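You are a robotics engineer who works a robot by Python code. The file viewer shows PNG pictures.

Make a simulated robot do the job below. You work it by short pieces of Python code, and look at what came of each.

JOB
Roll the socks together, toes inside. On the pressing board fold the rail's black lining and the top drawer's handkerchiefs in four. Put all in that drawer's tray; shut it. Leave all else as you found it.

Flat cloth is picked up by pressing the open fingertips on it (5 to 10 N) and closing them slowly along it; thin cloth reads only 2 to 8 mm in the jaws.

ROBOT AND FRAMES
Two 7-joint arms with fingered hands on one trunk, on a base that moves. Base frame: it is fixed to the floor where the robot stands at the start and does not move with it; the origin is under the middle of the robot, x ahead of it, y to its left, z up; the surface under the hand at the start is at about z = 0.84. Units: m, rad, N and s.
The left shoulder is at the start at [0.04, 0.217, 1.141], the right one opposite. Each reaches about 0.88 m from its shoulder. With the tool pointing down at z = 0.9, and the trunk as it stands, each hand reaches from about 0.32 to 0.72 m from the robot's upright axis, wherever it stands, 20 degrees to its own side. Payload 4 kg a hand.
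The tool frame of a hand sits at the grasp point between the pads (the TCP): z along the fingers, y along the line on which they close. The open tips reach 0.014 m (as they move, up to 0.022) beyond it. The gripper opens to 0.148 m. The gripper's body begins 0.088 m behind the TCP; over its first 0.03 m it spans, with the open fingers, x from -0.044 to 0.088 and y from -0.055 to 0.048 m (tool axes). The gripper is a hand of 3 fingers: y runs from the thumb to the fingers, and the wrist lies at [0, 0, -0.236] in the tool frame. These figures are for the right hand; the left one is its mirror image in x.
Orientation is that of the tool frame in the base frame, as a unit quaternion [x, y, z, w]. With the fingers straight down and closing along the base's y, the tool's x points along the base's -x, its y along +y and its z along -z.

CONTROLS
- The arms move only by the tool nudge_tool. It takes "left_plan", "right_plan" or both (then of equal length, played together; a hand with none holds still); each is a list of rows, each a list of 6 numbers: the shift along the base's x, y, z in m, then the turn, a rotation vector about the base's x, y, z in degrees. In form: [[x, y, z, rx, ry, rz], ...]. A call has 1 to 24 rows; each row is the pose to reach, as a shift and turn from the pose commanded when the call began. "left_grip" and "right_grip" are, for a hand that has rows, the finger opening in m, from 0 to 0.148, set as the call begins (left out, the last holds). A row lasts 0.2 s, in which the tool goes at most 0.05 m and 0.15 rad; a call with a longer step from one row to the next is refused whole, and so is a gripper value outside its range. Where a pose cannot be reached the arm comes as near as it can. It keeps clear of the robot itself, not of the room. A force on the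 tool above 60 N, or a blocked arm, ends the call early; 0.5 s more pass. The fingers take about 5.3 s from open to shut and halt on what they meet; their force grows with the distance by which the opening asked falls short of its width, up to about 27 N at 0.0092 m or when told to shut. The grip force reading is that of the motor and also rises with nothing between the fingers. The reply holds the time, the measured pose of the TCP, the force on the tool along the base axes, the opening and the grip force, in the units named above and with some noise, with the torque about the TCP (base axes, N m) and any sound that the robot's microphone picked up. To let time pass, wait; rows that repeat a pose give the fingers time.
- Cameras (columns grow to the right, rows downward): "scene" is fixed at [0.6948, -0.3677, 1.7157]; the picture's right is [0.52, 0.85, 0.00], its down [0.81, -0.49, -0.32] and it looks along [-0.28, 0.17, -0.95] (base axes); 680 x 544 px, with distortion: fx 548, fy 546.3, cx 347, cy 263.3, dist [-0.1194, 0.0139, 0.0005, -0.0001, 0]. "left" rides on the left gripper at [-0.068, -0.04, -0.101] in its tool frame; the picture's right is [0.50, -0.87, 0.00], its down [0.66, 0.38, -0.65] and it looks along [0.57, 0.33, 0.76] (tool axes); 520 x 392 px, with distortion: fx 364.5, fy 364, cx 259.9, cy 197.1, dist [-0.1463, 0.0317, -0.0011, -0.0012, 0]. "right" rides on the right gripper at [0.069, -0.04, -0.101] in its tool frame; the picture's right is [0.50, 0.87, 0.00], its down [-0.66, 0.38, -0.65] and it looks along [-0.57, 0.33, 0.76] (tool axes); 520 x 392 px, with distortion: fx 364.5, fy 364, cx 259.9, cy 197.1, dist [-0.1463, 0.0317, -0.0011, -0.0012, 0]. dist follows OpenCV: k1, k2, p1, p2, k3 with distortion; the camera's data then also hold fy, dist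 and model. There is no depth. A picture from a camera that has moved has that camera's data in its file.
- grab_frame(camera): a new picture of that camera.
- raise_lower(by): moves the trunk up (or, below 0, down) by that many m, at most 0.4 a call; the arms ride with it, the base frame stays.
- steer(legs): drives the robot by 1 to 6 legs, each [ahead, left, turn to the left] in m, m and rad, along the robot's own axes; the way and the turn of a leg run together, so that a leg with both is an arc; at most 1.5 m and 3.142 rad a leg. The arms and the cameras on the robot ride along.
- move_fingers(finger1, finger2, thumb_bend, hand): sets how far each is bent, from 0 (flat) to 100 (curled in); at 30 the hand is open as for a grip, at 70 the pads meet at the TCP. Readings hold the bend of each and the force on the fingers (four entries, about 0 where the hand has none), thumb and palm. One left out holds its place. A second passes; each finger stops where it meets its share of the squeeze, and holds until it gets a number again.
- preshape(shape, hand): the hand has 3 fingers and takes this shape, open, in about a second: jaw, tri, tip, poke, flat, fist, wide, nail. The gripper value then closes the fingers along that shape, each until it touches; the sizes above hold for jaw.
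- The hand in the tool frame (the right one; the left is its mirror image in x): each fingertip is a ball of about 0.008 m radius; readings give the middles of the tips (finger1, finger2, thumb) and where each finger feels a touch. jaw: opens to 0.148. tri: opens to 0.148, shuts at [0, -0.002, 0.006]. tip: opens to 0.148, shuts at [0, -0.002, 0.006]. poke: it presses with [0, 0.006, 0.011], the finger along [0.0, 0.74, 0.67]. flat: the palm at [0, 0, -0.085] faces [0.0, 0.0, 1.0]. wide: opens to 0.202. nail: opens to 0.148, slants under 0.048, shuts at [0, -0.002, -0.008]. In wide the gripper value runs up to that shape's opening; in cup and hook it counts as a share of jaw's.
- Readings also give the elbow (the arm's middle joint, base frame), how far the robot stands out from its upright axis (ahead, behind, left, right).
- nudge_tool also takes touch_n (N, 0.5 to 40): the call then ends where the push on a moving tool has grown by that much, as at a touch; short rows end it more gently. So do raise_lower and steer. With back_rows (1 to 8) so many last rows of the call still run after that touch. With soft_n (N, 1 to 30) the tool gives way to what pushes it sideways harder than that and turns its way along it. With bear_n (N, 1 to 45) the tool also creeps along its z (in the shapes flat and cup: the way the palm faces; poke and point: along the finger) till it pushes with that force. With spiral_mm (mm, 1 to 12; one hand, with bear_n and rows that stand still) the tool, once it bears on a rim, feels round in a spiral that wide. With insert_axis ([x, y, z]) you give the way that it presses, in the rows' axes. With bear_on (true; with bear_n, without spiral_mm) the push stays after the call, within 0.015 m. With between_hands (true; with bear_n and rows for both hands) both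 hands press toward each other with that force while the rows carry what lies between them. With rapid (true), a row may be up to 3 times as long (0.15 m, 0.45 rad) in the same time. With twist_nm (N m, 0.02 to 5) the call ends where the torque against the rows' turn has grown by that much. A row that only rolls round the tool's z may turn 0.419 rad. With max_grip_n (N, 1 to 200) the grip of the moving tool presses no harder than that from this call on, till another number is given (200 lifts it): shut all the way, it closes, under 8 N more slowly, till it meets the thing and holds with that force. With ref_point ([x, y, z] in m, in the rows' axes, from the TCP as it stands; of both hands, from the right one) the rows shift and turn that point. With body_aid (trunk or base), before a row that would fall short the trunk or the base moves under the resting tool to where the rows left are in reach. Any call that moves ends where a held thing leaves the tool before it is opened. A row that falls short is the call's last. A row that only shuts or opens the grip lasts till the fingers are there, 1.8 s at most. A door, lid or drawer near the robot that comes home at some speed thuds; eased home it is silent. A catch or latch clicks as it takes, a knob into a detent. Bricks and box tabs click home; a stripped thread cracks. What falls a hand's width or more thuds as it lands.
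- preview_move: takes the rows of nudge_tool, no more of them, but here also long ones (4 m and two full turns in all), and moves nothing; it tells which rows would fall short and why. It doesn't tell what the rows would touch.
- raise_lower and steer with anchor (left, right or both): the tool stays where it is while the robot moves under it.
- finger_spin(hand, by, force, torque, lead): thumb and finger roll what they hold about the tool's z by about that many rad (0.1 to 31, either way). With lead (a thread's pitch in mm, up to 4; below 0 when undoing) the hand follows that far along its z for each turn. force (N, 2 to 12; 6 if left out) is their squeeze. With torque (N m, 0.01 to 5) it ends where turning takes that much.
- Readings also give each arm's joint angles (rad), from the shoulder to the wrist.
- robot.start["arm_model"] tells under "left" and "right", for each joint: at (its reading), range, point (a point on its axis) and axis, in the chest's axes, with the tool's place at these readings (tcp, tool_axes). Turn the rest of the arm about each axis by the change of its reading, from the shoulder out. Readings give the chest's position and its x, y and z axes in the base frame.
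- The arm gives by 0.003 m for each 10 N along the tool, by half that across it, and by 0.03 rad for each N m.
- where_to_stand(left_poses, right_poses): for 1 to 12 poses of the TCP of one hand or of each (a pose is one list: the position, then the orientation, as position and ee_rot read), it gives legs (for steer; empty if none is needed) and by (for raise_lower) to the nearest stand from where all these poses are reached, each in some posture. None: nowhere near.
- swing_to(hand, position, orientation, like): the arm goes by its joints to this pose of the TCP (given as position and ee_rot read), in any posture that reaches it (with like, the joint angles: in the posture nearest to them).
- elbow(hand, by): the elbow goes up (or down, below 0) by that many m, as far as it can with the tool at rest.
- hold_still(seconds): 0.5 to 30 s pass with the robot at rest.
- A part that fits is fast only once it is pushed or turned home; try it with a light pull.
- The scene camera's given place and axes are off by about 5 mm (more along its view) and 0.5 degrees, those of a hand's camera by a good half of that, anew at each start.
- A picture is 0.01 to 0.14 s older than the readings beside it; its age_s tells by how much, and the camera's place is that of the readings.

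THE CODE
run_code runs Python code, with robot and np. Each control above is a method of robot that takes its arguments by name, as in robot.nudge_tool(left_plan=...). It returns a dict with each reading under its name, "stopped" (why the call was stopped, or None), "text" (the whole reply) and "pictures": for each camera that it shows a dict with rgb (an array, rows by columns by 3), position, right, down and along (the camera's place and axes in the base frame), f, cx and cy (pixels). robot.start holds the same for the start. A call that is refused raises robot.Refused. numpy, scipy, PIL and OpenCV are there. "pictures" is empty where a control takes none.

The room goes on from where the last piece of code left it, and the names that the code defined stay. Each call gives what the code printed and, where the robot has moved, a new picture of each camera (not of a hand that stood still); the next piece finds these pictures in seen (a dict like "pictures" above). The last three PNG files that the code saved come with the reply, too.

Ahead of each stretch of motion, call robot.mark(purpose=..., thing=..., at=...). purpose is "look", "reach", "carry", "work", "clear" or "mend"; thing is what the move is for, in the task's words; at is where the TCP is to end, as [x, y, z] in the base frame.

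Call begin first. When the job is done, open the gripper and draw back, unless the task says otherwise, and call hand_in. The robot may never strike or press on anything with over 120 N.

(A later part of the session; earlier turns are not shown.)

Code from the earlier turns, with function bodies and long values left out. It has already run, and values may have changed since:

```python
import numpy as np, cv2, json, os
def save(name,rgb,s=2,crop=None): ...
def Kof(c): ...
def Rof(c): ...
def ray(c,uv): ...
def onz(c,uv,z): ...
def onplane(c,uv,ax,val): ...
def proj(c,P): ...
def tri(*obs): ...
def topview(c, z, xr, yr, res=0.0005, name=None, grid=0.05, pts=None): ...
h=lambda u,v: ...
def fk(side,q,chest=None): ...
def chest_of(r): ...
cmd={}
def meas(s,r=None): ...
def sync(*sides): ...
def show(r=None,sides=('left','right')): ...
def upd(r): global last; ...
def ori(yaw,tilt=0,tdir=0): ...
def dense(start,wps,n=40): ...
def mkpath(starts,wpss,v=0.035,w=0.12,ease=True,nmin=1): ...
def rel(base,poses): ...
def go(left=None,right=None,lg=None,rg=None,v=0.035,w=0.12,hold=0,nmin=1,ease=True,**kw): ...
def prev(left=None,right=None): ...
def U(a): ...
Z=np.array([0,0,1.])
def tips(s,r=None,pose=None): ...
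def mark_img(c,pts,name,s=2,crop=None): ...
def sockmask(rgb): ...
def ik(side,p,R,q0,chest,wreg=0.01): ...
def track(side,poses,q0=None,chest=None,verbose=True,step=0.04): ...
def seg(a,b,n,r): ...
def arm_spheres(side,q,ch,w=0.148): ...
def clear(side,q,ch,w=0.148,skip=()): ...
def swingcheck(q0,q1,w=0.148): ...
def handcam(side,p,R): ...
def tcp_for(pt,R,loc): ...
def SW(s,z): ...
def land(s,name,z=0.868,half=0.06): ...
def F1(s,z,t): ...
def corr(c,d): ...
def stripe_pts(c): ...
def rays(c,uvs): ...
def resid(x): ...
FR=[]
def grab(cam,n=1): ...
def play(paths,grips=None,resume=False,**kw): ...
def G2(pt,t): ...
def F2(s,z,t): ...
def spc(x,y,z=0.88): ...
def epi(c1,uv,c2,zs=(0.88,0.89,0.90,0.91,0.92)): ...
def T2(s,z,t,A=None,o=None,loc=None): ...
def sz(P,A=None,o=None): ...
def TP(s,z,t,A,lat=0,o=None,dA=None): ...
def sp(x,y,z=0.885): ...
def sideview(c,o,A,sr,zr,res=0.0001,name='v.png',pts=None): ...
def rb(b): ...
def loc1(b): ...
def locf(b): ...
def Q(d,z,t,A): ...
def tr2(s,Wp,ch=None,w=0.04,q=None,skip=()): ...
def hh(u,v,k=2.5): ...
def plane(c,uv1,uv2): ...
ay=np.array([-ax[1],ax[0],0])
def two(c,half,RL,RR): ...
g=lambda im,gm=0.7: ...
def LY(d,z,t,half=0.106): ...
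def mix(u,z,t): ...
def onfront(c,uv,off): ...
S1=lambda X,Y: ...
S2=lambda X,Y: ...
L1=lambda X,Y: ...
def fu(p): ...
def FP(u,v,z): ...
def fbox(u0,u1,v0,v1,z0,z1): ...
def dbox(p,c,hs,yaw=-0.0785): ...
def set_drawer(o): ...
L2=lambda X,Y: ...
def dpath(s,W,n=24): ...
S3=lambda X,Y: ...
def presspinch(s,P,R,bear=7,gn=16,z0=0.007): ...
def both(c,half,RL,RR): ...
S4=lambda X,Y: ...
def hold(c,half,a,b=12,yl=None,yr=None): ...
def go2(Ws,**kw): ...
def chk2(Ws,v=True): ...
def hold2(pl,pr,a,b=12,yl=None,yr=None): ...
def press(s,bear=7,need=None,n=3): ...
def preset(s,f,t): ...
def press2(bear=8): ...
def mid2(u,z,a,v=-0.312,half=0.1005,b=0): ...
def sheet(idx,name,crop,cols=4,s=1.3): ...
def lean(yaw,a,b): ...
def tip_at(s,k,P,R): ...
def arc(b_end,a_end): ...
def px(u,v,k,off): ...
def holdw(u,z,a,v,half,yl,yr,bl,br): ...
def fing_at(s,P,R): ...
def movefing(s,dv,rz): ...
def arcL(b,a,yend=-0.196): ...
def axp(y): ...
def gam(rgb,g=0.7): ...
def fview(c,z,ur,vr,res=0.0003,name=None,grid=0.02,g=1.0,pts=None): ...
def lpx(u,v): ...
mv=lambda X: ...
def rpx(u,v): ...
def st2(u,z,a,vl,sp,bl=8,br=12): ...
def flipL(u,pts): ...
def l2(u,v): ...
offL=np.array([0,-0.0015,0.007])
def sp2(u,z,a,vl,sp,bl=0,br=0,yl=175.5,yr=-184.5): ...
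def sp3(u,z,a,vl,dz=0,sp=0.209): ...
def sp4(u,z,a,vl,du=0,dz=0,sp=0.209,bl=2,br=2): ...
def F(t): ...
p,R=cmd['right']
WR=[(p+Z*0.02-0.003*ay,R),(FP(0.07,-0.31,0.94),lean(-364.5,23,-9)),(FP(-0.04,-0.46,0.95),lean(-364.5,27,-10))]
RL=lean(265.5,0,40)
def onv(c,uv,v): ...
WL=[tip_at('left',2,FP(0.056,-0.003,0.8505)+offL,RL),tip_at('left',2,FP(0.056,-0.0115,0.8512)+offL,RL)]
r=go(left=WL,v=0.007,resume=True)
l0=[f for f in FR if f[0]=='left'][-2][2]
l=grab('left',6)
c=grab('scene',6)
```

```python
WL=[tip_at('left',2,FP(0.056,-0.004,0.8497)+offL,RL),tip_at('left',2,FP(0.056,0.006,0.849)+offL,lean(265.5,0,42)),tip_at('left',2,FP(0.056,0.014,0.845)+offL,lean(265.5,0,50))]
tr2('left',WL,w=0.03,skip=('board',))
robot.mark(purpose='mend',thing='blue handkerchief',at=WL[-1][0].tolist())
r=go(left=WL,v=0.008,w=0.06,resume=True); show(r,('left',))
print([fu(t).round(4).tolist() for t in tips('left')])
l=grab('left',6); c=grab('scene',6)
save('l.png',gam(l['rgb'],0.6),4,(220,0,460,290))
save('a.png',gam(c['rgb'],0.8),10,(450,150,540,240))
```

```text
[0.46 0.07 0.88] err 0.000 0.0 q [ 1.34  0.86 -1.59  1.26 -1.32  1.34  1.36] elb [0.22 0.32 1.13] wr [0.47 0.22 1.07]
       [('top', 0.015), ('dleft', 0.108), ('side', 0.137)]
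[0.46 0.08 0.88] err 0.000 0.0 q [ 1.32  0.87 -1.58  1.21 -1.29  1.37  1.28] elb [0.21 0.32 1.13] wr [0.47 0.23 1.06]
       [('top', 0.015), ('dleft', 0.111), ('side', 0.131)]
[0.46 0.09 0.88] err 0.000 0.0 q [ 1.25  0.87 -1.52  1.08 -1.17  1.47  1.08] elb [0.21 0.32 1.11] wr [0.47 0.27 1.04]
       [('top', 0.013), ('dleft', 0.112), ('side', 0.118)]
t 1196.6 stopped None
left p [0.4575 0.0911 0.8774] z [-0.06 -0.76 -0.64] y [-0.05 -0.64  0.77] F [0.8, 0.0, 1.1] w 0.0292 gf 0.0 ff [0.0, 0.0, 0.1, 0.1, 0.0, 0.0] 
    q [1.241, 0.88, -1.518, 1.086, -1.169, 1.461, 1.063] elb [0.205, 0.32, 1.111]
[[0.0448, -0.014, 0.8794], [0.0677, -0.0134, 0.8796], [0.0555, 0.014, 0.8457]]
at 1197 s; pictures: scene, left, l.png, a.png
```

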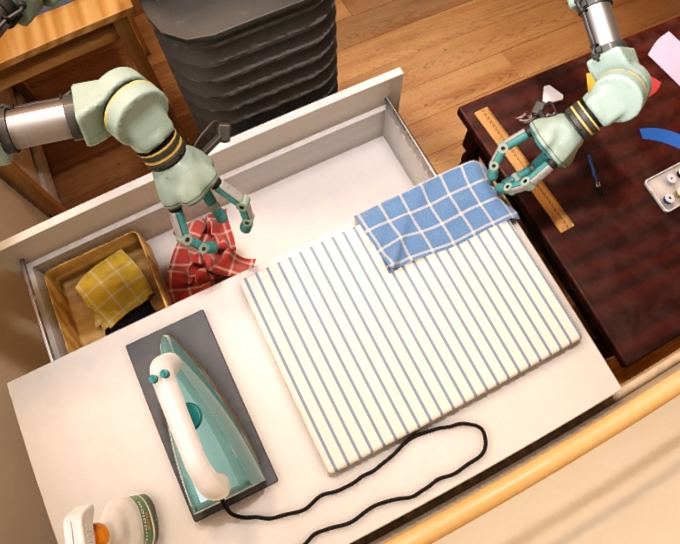

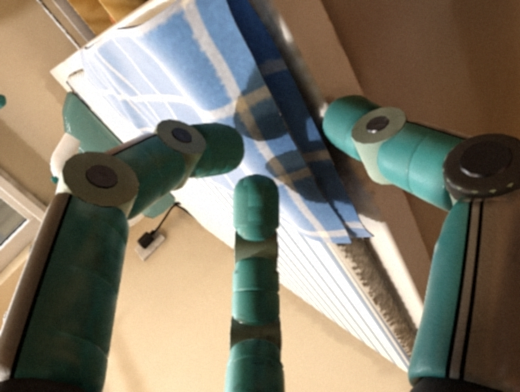

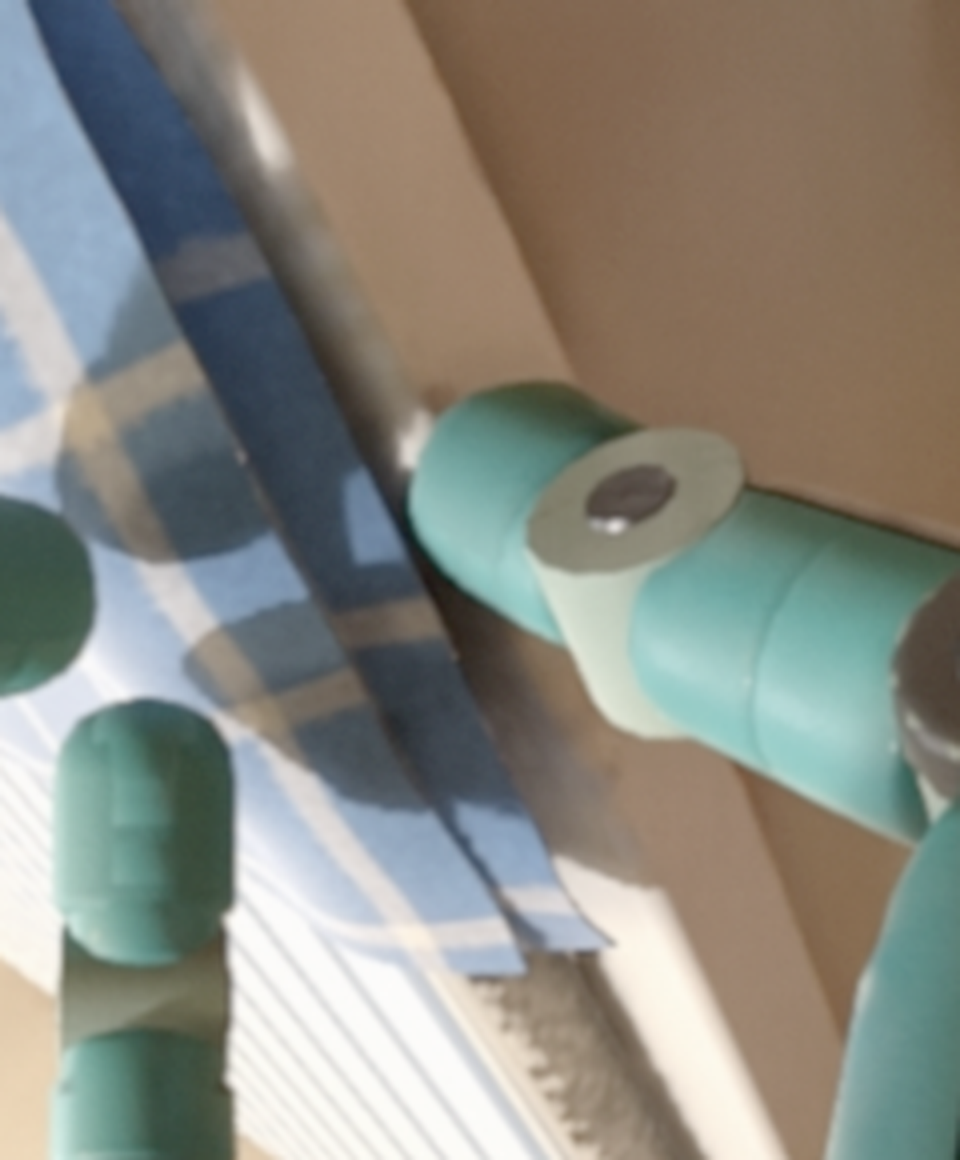

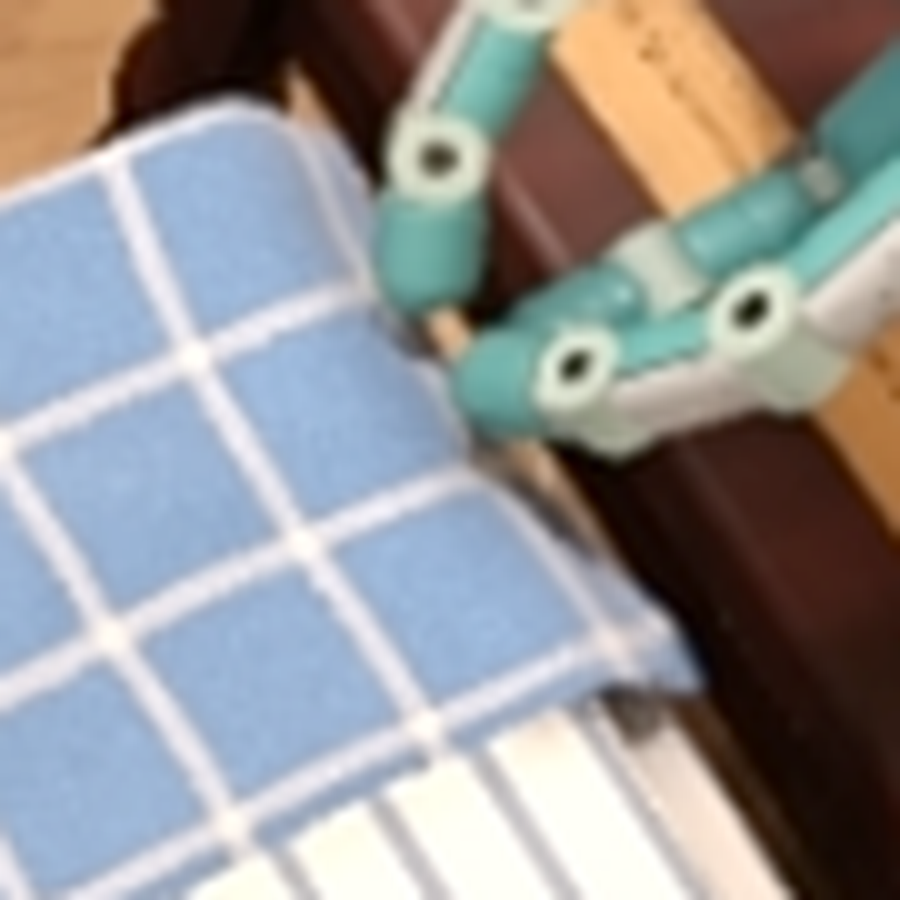

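```python
def P4(x,y,x0=220): return (x0+x/4,y/4)
print('cam',fu(l['position']).round(4))
for q in [(230,30),(655,890),(785,1150)]: print('ledge edge',F(onz(l,P4(*q),0.84)))
for q in [(600,960),(690,1140)]: print('board foot',F(onz(l,P4(*q),0.84)))
for n,q in [('low1',(262,255)),('low2',(438,615)),('lowc',(615,945)),('up1',(200,360)),('up2',(362,688)),('upc',(525,975))]:
    print(n,[onv(l,P4(*q),v).round(4).tolist() for v in (0.0,-0.003,-0.006,-0.009)])
print('lowc',F(tri((l,P4(615,945)),(c,(450+703/10,150+690/10)))),tri((l,P4(615,945)),(c,(450+703/10,150+690/10)))[1])
print('upc',F(tri((l,P4(525,975)),(c,(450+672/10,150+625/10)))),tri((l,P4(525,975)),(c,(450+672/10,150+625/10)))[1])
# check with the thumb tip
print(proj(l,np.array(tips('left'))))
```

```text
cam [-0.0104  0.1004  0.911 ]
ledge edge [0.0148 0.0023 0.84  ]
ledge edge [0.1237 0.0006 0.84  ]
ledge edge [0.1847 0.0025 0.84  ]
board foot [ 0.1491 -0.0183  0.84  ]
board foot [ 0.2007 -0.02    0.84  ]
low1 [[0.0314, 0.0, 0.8461], [0.0326, -0.003, 0.8442], [0.0339, -0.006, 0.8422], [0.0351, -0.009, 0.8403]]
low2 [[0.0709, 0.0, 0.8482], [0.0733, -0.003, 0.8463], [0.0757, -0.006, 0.8445], [0.0782, -0.009, 0.8426]]
lowc [[0.125, 0.0, 0.8481], [0.129, -0.003, 0.8463], [0.1331, -0.006, 0.8444], [0.1371, -0.009, 0.8425]]
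up1 [[0.0344, 0.0, 0.8562], [0.0358, -0.003, 0.8546], [0.0371, -0.006, 0.8529], [0.0384, -0.009, 0.8513]]
up2 [[0.07, 0.0, 0.8594], [0.0724, -0.003, 0.8578], [0.0748, -0.006, 0.8563], [0.0772, -0.009, 0.8548]]
upc [[0.1153, 0.0, 0.8604], [0.1191, -0.003, 0.8589], [0.1228, -0.006, 0.8574], [0.1266, -0.009, 0.8559]]
lowc [0.1261 0.0002 0.8481] [0.0008, 0.0008]
upc [ 0.117  -0.0024  0.8594] [0.0008, 0.0008]
[[218.6918 153.9884]
 [252.3408 197.084 ]
 [345.0651 122.5561]]
at 1197 s; pictures: none, as the robot has not moved
```

```python
def RLs(psi,L): 
    d=np.radians(psi-265.5); return lean(psi,L*np.sin(d),L*np.cos(d))
def TL(u,v,z,psi,L): return tip_at('left',2,FP(u,v,z)+offL,RLs(psi,L))
WL=[TL(0.025,0.024,0.851,280,50),TL(-0.012,0.012,0.852,298,50),TL(-0.024,-0.02,0.851,315,50)]
tr2('left',WL,w=0.03,skip=('board',))
if 'every row' in prev(left=WL)['text']:
    r=go(left=WL,v=0.02,w=0.12,resume=True); show(r,('left',))
    print([fu(t).round(4).tolist() for t in tips('left')])
    l=grab('left',6); c=grab('scene',6)
    save('l.png',gam(l['rgb'],0.7),2)
    save('a.png',gam(c['rgb'],0.8),10,(440,130,530,220))
```

```text
[0.43 0.1  0.89] err 0.000 0.0 q [ 1.18  1.09 -1.47  1.46 -1.13  1.07  1.5 ] elb [0.15 0.37 1.12] wr [0.4  0.28 1.04]
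       [('top', 0.022), ('dleft', 0.117), ('side', 0.12)]
[0.4  0.1  0.89] err 0.000 0.0 q [ 1.16  1.26 -1.55  1.86 -1.35  0.57  2.21] elb [0.1  0.41 1.14] wr [0.32 0.25 1.04]
       [('top', 0.02), ('dleft', 0.113), ('side', 0.127)]
[0.39 0.07 0.89] err 0.000 0.0 q [ 0.37  1.08 -0.59  2.13 -2.36  0.93  2.98] elb [0.06 0.39 1.03] wr [0.26 0.2  1.04]
       [('top', 0.023), ('dleft', 0.103), ('side', 0.147)]
every row is in reach
left fingertips at the last pose, as now bent (base frame): [[0.388, 0.055, 0.885], [0.404, 0.071, 0.885], [0.376, 0.083, 0.852]]
t 1199.4 stopped None
left p [0.3893 0.0692 0.8831] z [ 0.54 -0.55 -0.64] y [ 0.46 -0.46  0.77] F [2.2, 0.0, 0.2] w 0.0292 gf 0.0 ff [0.0, 0.1, 0.1, 0.1, 0.0, 0.1] 
    q [0.398, 1.121, -0.661, 2.124, -2.332, 0.857, 3.012] elb [0.057, 0.39, 1.04]
[[-0.0103, -0.0464, 0.8852], [0.0041, -0.0286, 0.8853], [-0.0248, -0.0201, 0.8514]]
at 1199 s; pictures: scene, left, l.png, a.png
```

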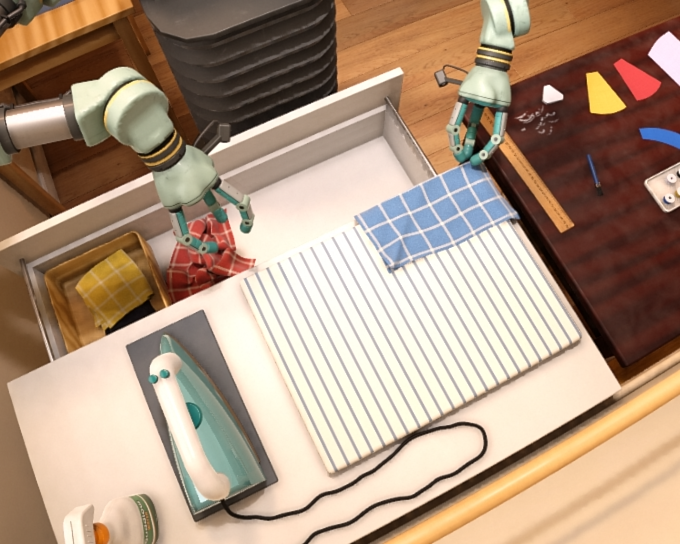

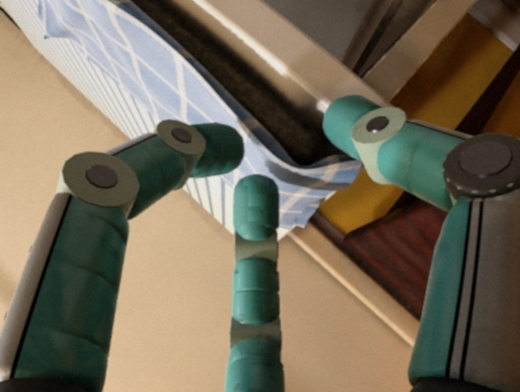

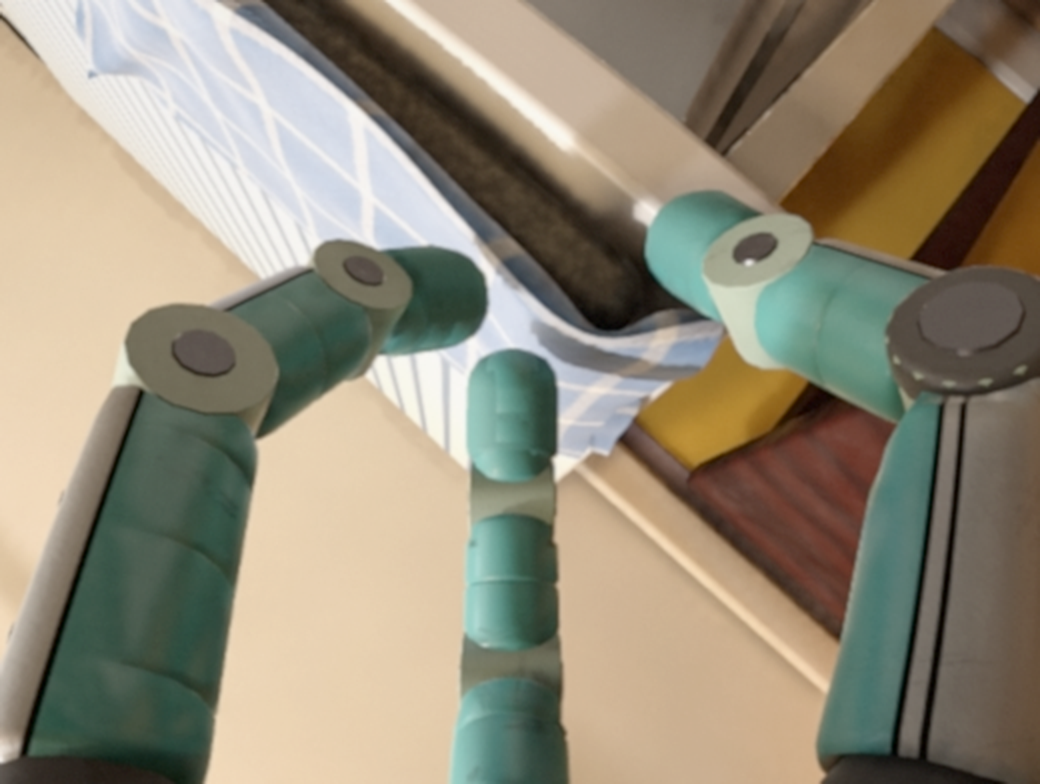

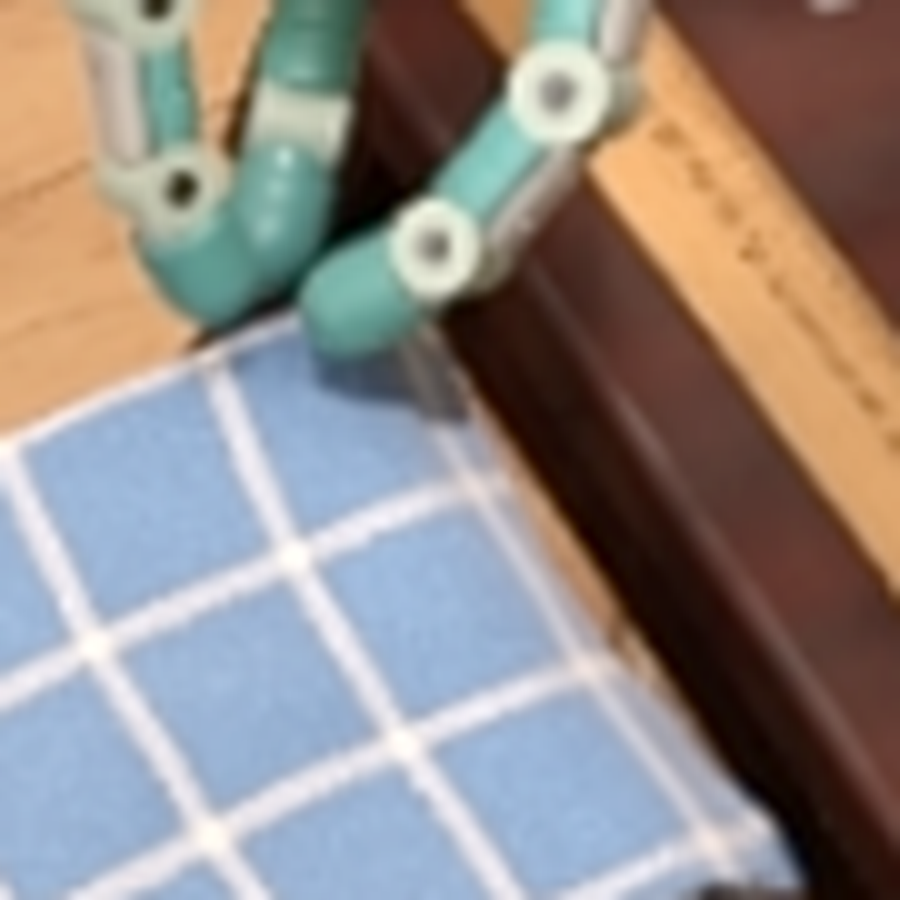

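```python
WL=[TL(-0.008,-0.0265,0.8505,312,50),TL(0.005,-0.027,0.851,308,49),TL(0.0055,-0.0225,0.859,302,48),TL(0.012,-0.0135,0.861,294,47)]
robot.mark(purpose='reach',thing='blue handkerchief',at=TL(0.056,-0.0115,0.862,265.5,42)[0].tolist())
if 'every row' in prev(left=WL)['text']:
    r=go(left=WL,v=0.008,w=0.06,resume=True); show(r,('left',))
    print([fu(t).round(4).tolist() for t in tips('left')])
    l=grab('left',4); c=grab('scene',4)
    save('l.png',gam(l['rgb'],0.7),2)
    save('a.png',gam(c['rgb'],0.8),10,(440,140,530,230))
```

```text
every row is in reach
left fingertips at the last pose, as now bent (base frame): [[0.415, 0.055, 0.893], [0.436, 0.064, 0.893], [0.413, 0.086, 0.862]]
t 1202.9 stopped None
left p [0.4211 0.0679 0.8921] z [ 0.29 -0.67 -0.68] y [ 0.27 -0.62  0.73] F [1.6, -0.3, 0.2] w 0.0288 gf 0.1 ff [0.0, 0.1, 0.0, 0.1, 0.2, 0.0] 
    q [0.649, 1.028, -0.726, 1.792, -1.829, 1.129, 2.18] elb [0.108, 0.368, 1.043]
[[0.0162, -0.0443, 0.8937], [0.0361, -0.0329, 0.8939], [0.0125, -0.0135, 0.8625]]
at 1203 s; pictures: scene, left, l.png, a.png
```

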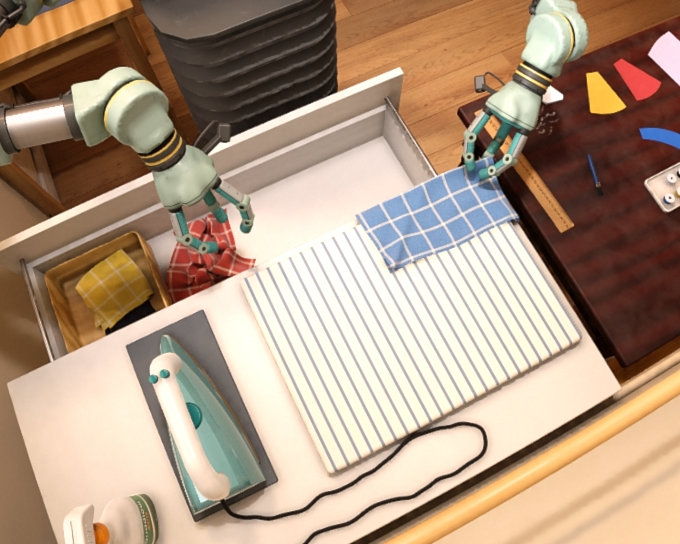

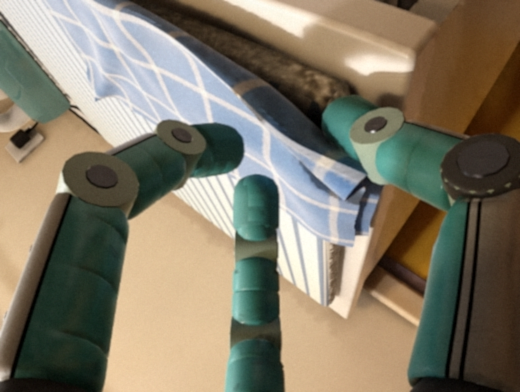

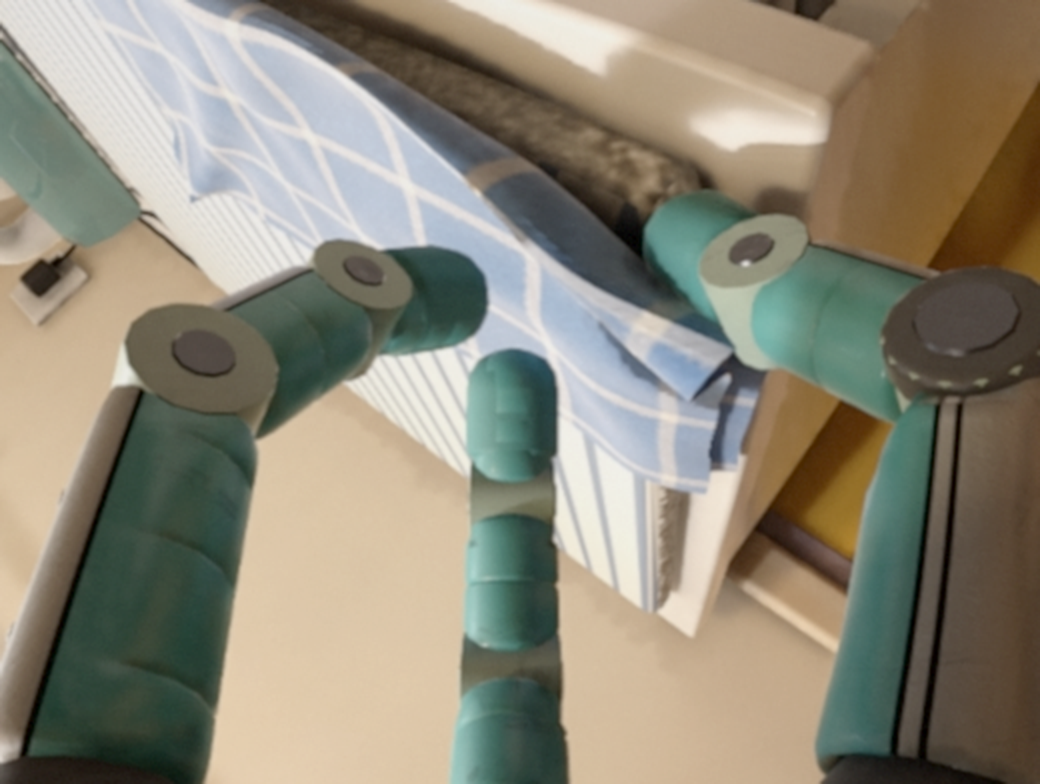

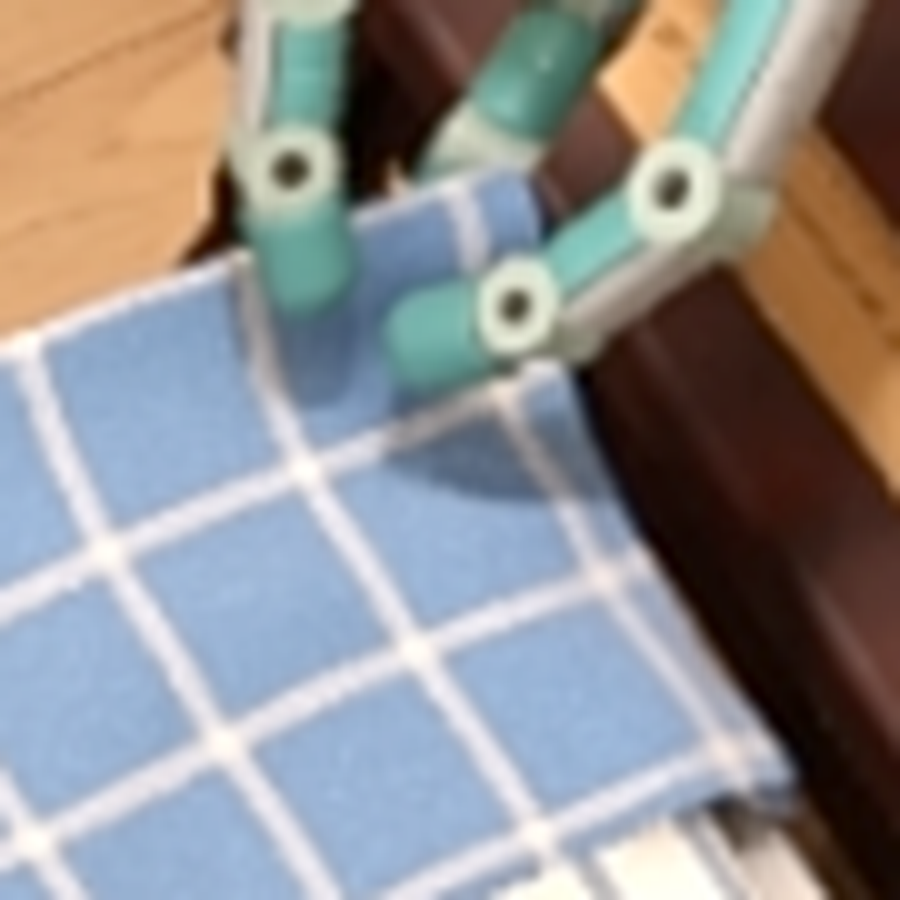

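```python
WL=[TL(0.028,-0.0112,0.860,283,46),TL(0.044,-0.0112,0.860,273,44),TL(0.058,-0.0112,0.861,265.5,42)]
if 'every row' in prev(left=WL)['text']:
    r=go(left=WL,v=0.008,w=0.07,resume=True); show(r,('left',))
    print([fu(t).round(4).tolist() for t in tips('left')])
    l=grab('left',4); c=grab('scene',4)
    save('l.png',gam(l['rgb'],0.7),2)
    fview(c,0.865,(-0.04,0.18),(-0.30,0.05),res=0.00035,name='a.png')
```

```text
every row is in reach
left fingertips at the last pose, as now bent (base frame): [[0.445, 0.054, 0.889], [0.468, 0.053, 0.889], [0.458, 0.085, 0.861]]
t 1205.4 stopped None
left p [0.4569 0.0633 0.8895] z [-0.06 -0.67 -0.74] y [-0.06 -0.74  0.67] F [0.2, -0.3, 1.7] w 0.0288 gf 0.1 ff [0.0, 0.0, 0.0, 0.1, 0.0, 0.0] 
    q [1.035, 0.815, -1.002, 1.257, -1.758, 1.653, 1.342] elb [0.2, 0.3059, 1.069]
[[0.0464, -0.0419, 0.8902], [0.0693, -0.0414, 0.8905], [0.0577, -0.0105, 0.8617]]
at 1206 s; pictures: scene, left, l.png, a.png
```

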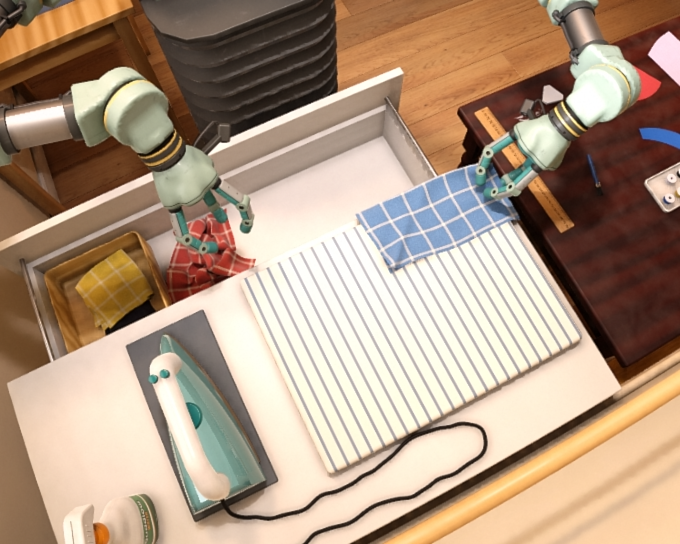

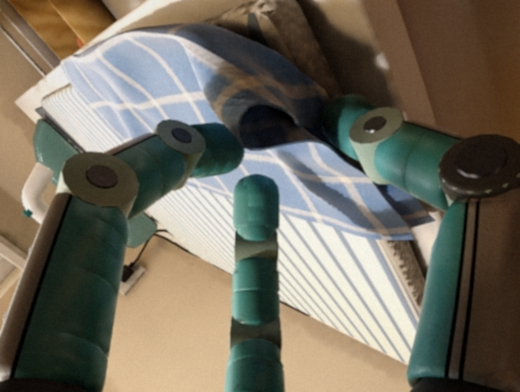

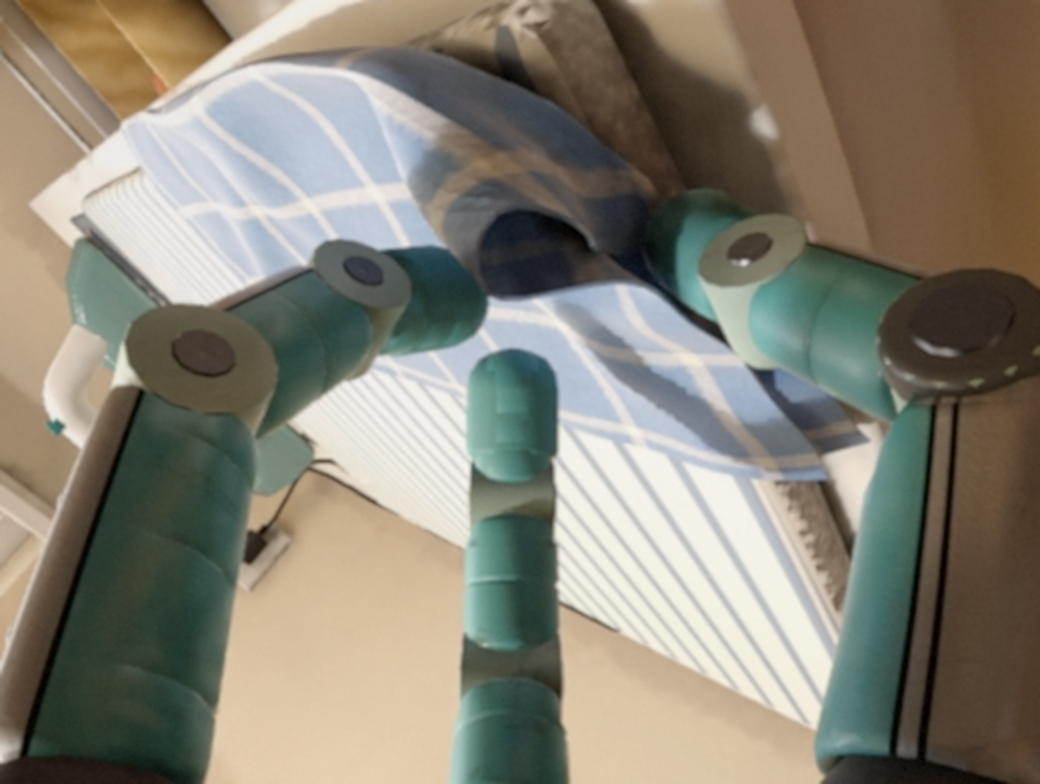

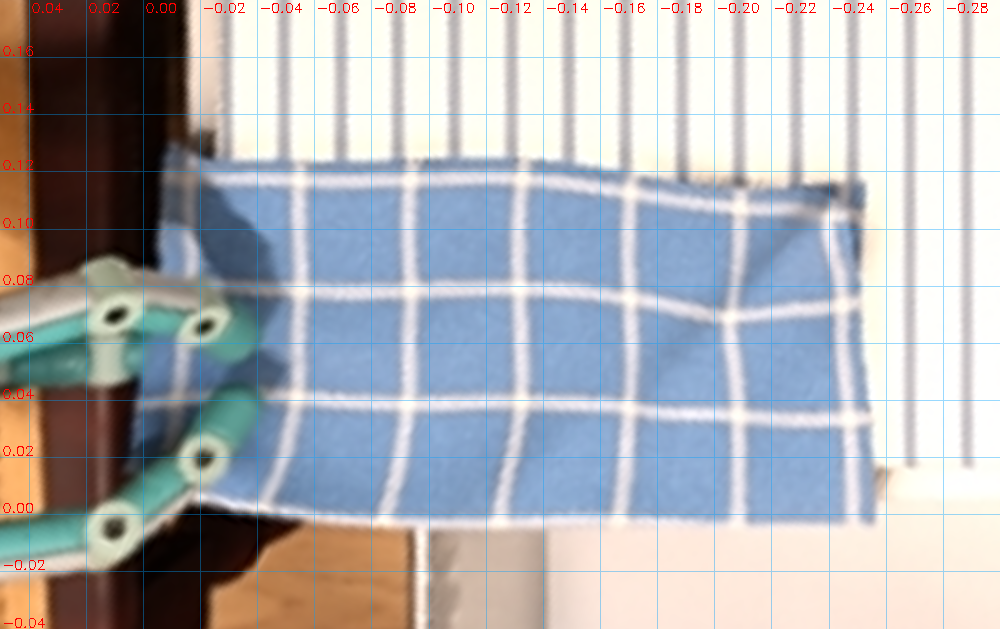

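```python
l=grab('left',8); c=grab('scene',6)
save('l.png',gam(l['rgb'],0.45),5,(200,40,450,260))
save('a.png',gam(c['rgb'],0.8),10,(450,150,540,240))
rr=grab('right',2); save('r.png',rr['rgb'],2)
```

```text
at 1206 s; pictures: l.png, a.png, r.png
```

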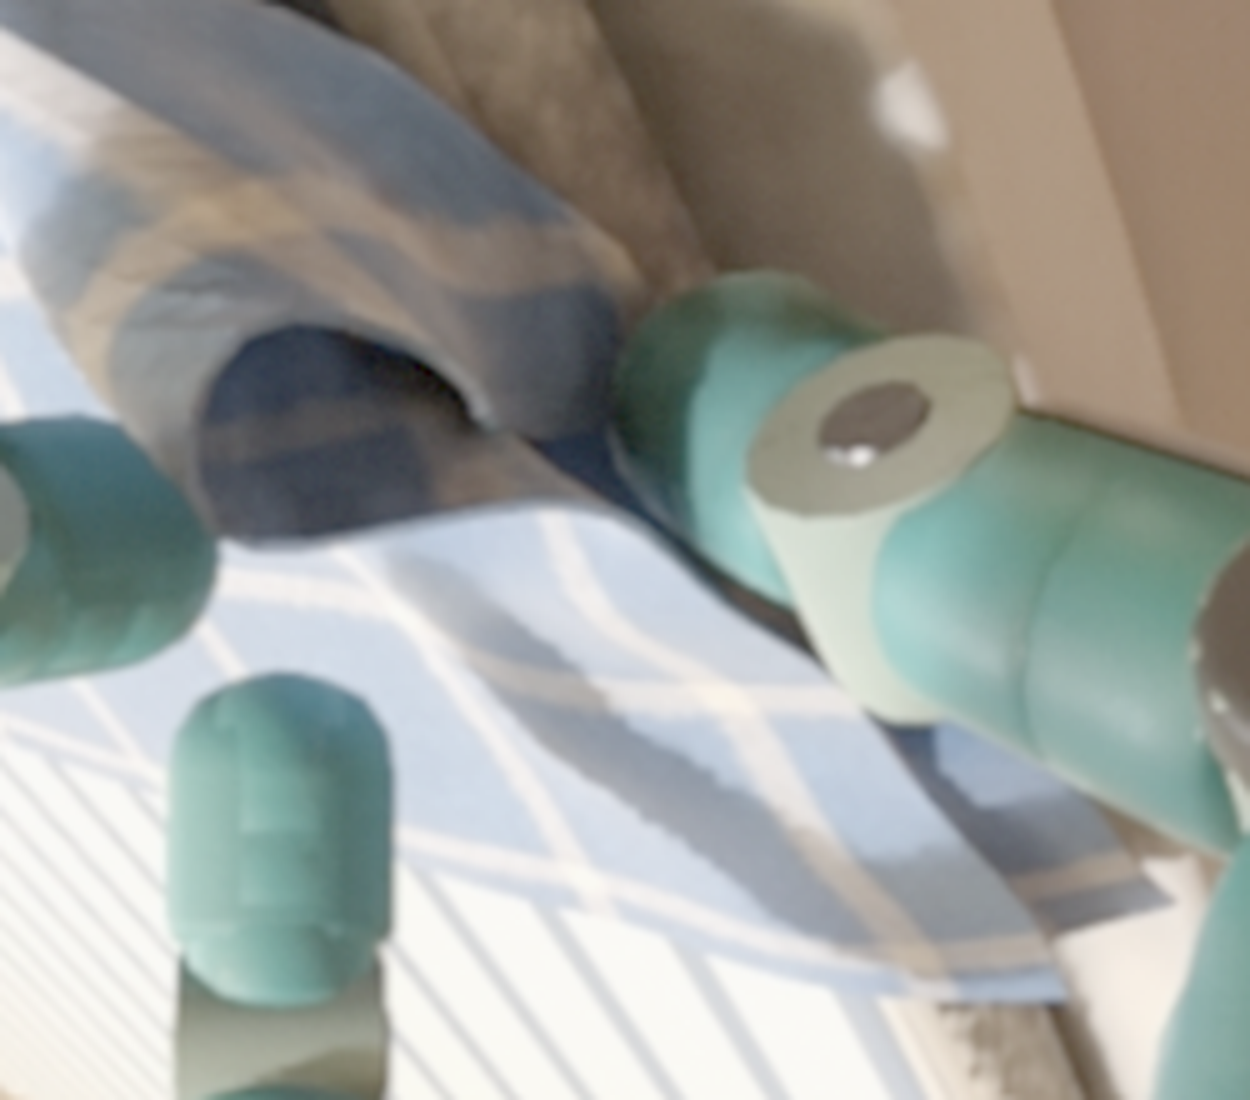

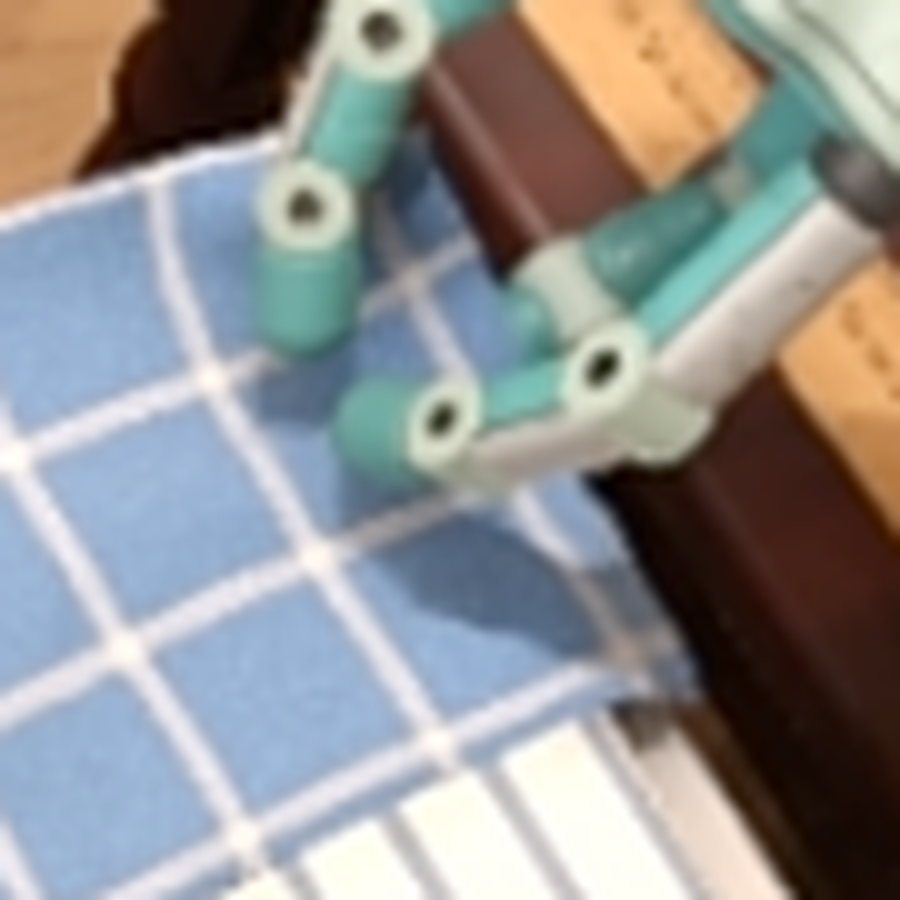

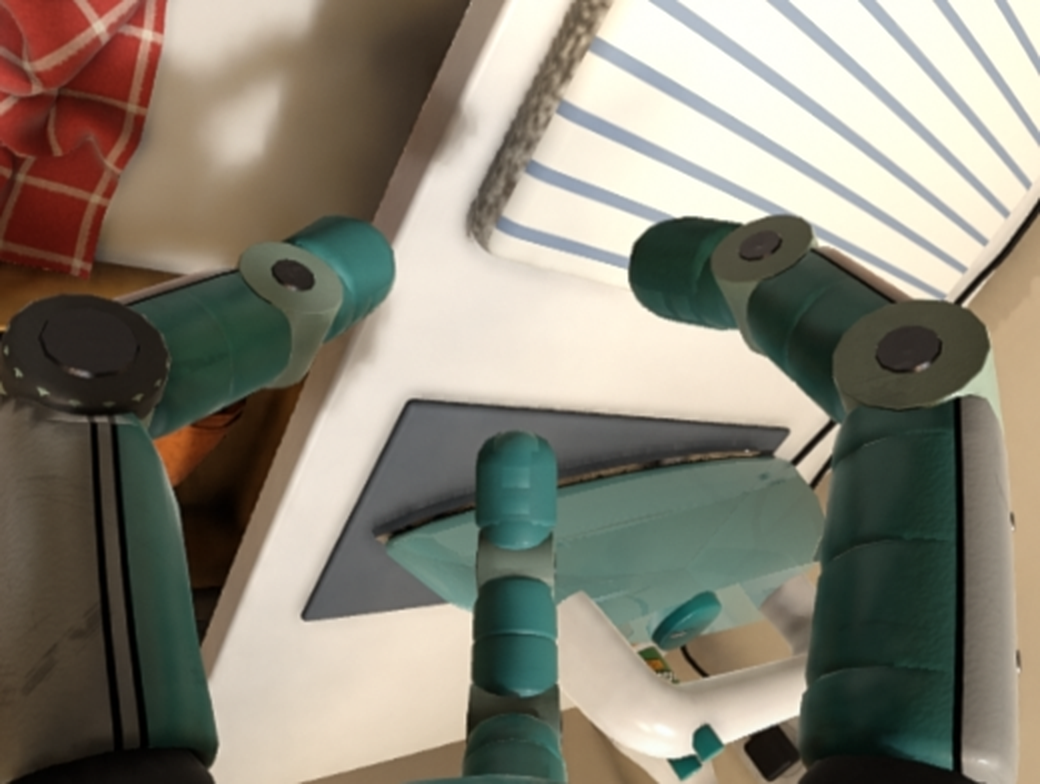

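```python
WL=[TL(0.044,-0.0115,0.863,265.5,40)]
r=go(left=WL,v=0.006,w=0.07,resume=True); show(r,('left',))
print([fu(t).round(4).tolist() for t in tips('left')])
l=grab('left',8); c=grab('scene',6)
save('l.png',gam(l['rgb'],0.5),4,(170,0,450,260))
fview(c,0.865,(-0.04,0.18),(-0.30,0.05),res=0.00035,name='a.png')
```

```text
t 1207.0 stopped None
left p [0.4426 0.0631 0.8903] z [-0.06 -0.64 -0.77] y [-0.06 -0.76  0.64] F [0.7, 0.2, 1.8] w 0.0288 gf 0.0 ff [0.0, 0.0, 0.1, 0.0, 0.1, 0.0] 
    q [1.018, 0.853, -1.0, 1.363, -1.78, 1.627, 1.421] elb [0.191, 0.317, 1.07]
[[0.0321, -0.0433, 0.8907], [0.055, -0.0428, 0.891], [0.0436, -0.0109, 0.8632]]
at 1207 s; pictures: scene, left, l.png, a.png
```

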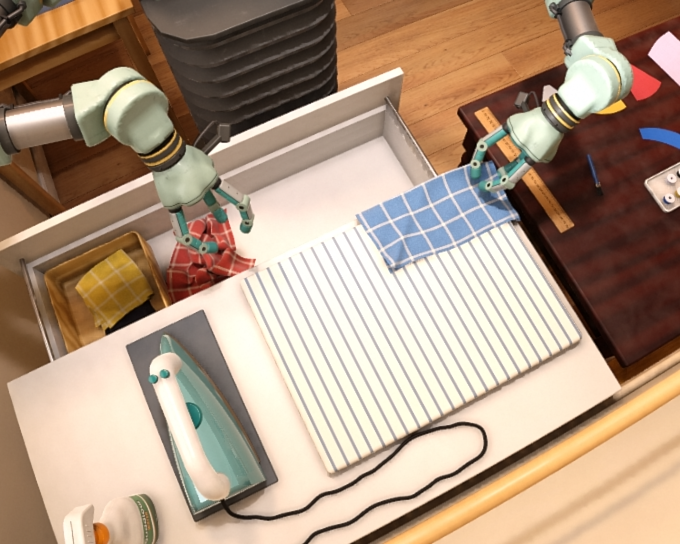

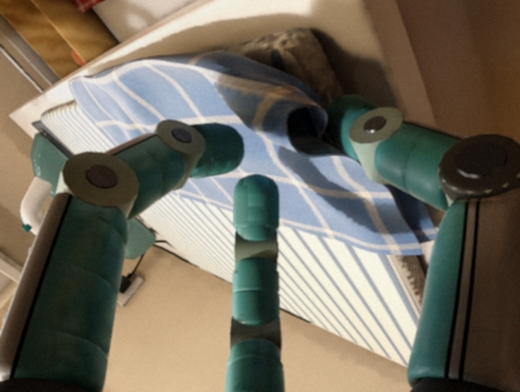

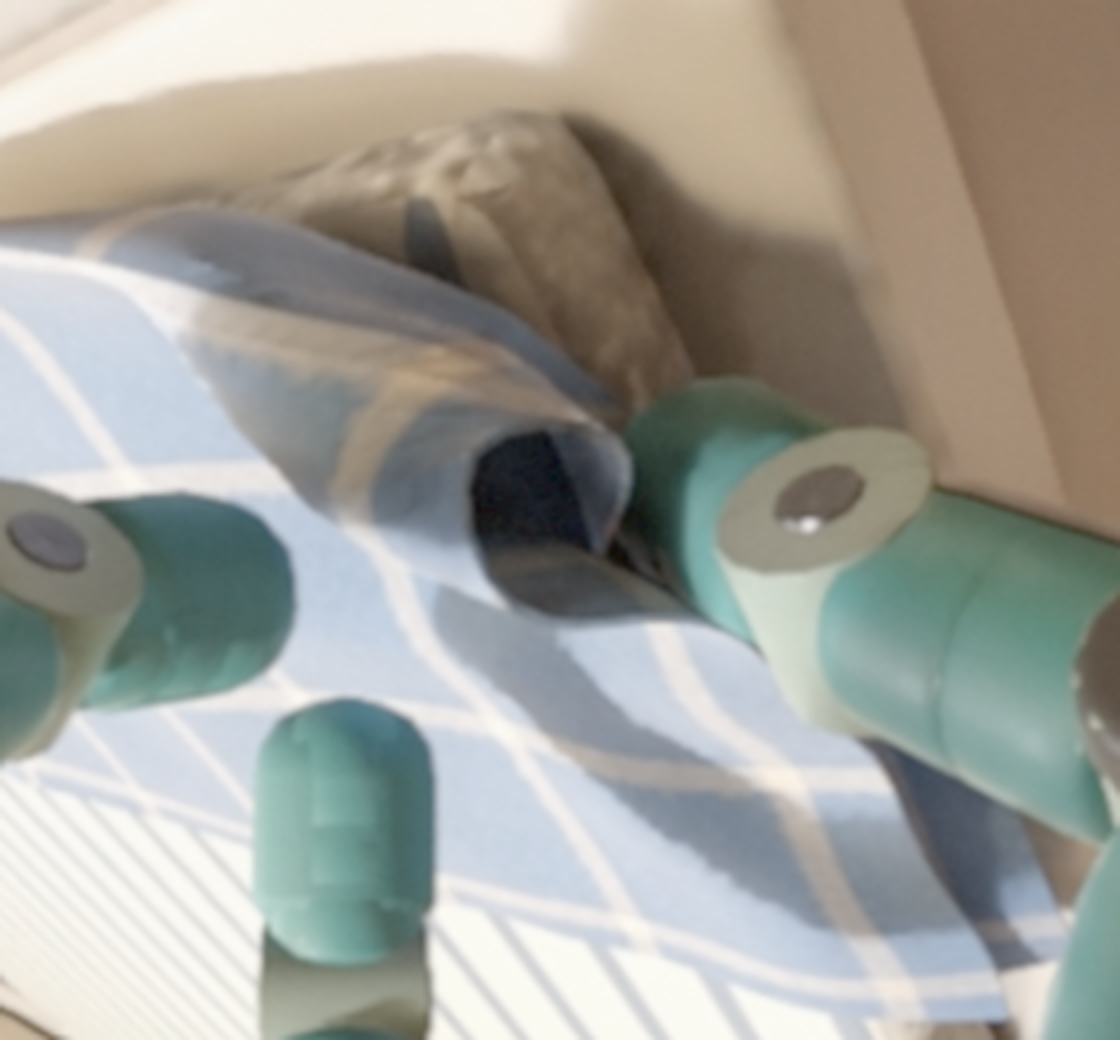

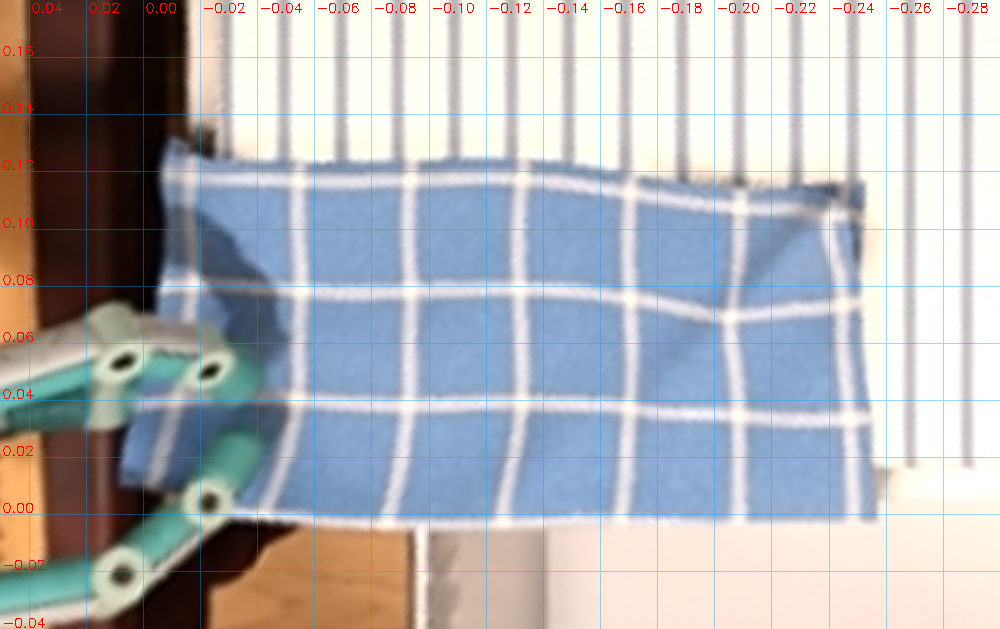

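```python
r=go(left=[TL(0.052,-0.0118,0.858,265.5,42),TL(0.072,-0.0118,0.858,265.5,42)],v=0.012,w=0.07,resume=True)
r=go(left=[TL(0.057,-0.012,0.863,265.5,38)],v=0.008,w=0.07,resume=True); show(r,('left',))
print([fu(t).round(4).tolist() for t in tips('left')])
l=grab('left',8); c=grab('scene',6)
save('l.png',gam(l['rgb'],0.5),4,(170,0,450,260))
fview(c,0.865,(-0.04,0.18),(-0.30,0.05),res=0.00035,name='a.png')
```

```text
t 1209.4 stopped None
left p [0.4552 0.0607 0.8895] z [-0.05 -0.61 -0.79] y [-0.07 -0.78  0.62] F [1.9, -0.2, 1.3] w 0.0288 gf 0.1 ff [0.0, 0.0, 0.0, 0.0, 0.0, 0.0] 
    q [1.059, 0.819, -1.033, 1.312, -1.812, 1.644, 1.414] elb [0.203, 0.307, 1.075]
[[0.0449, -0.0447, 0.8895], [0.0678, -0.0442, 0.8899], [0.0564, -0.0114, 0.8632]]
at 1209 s; pictures: scene, left, l.png, a.png
```

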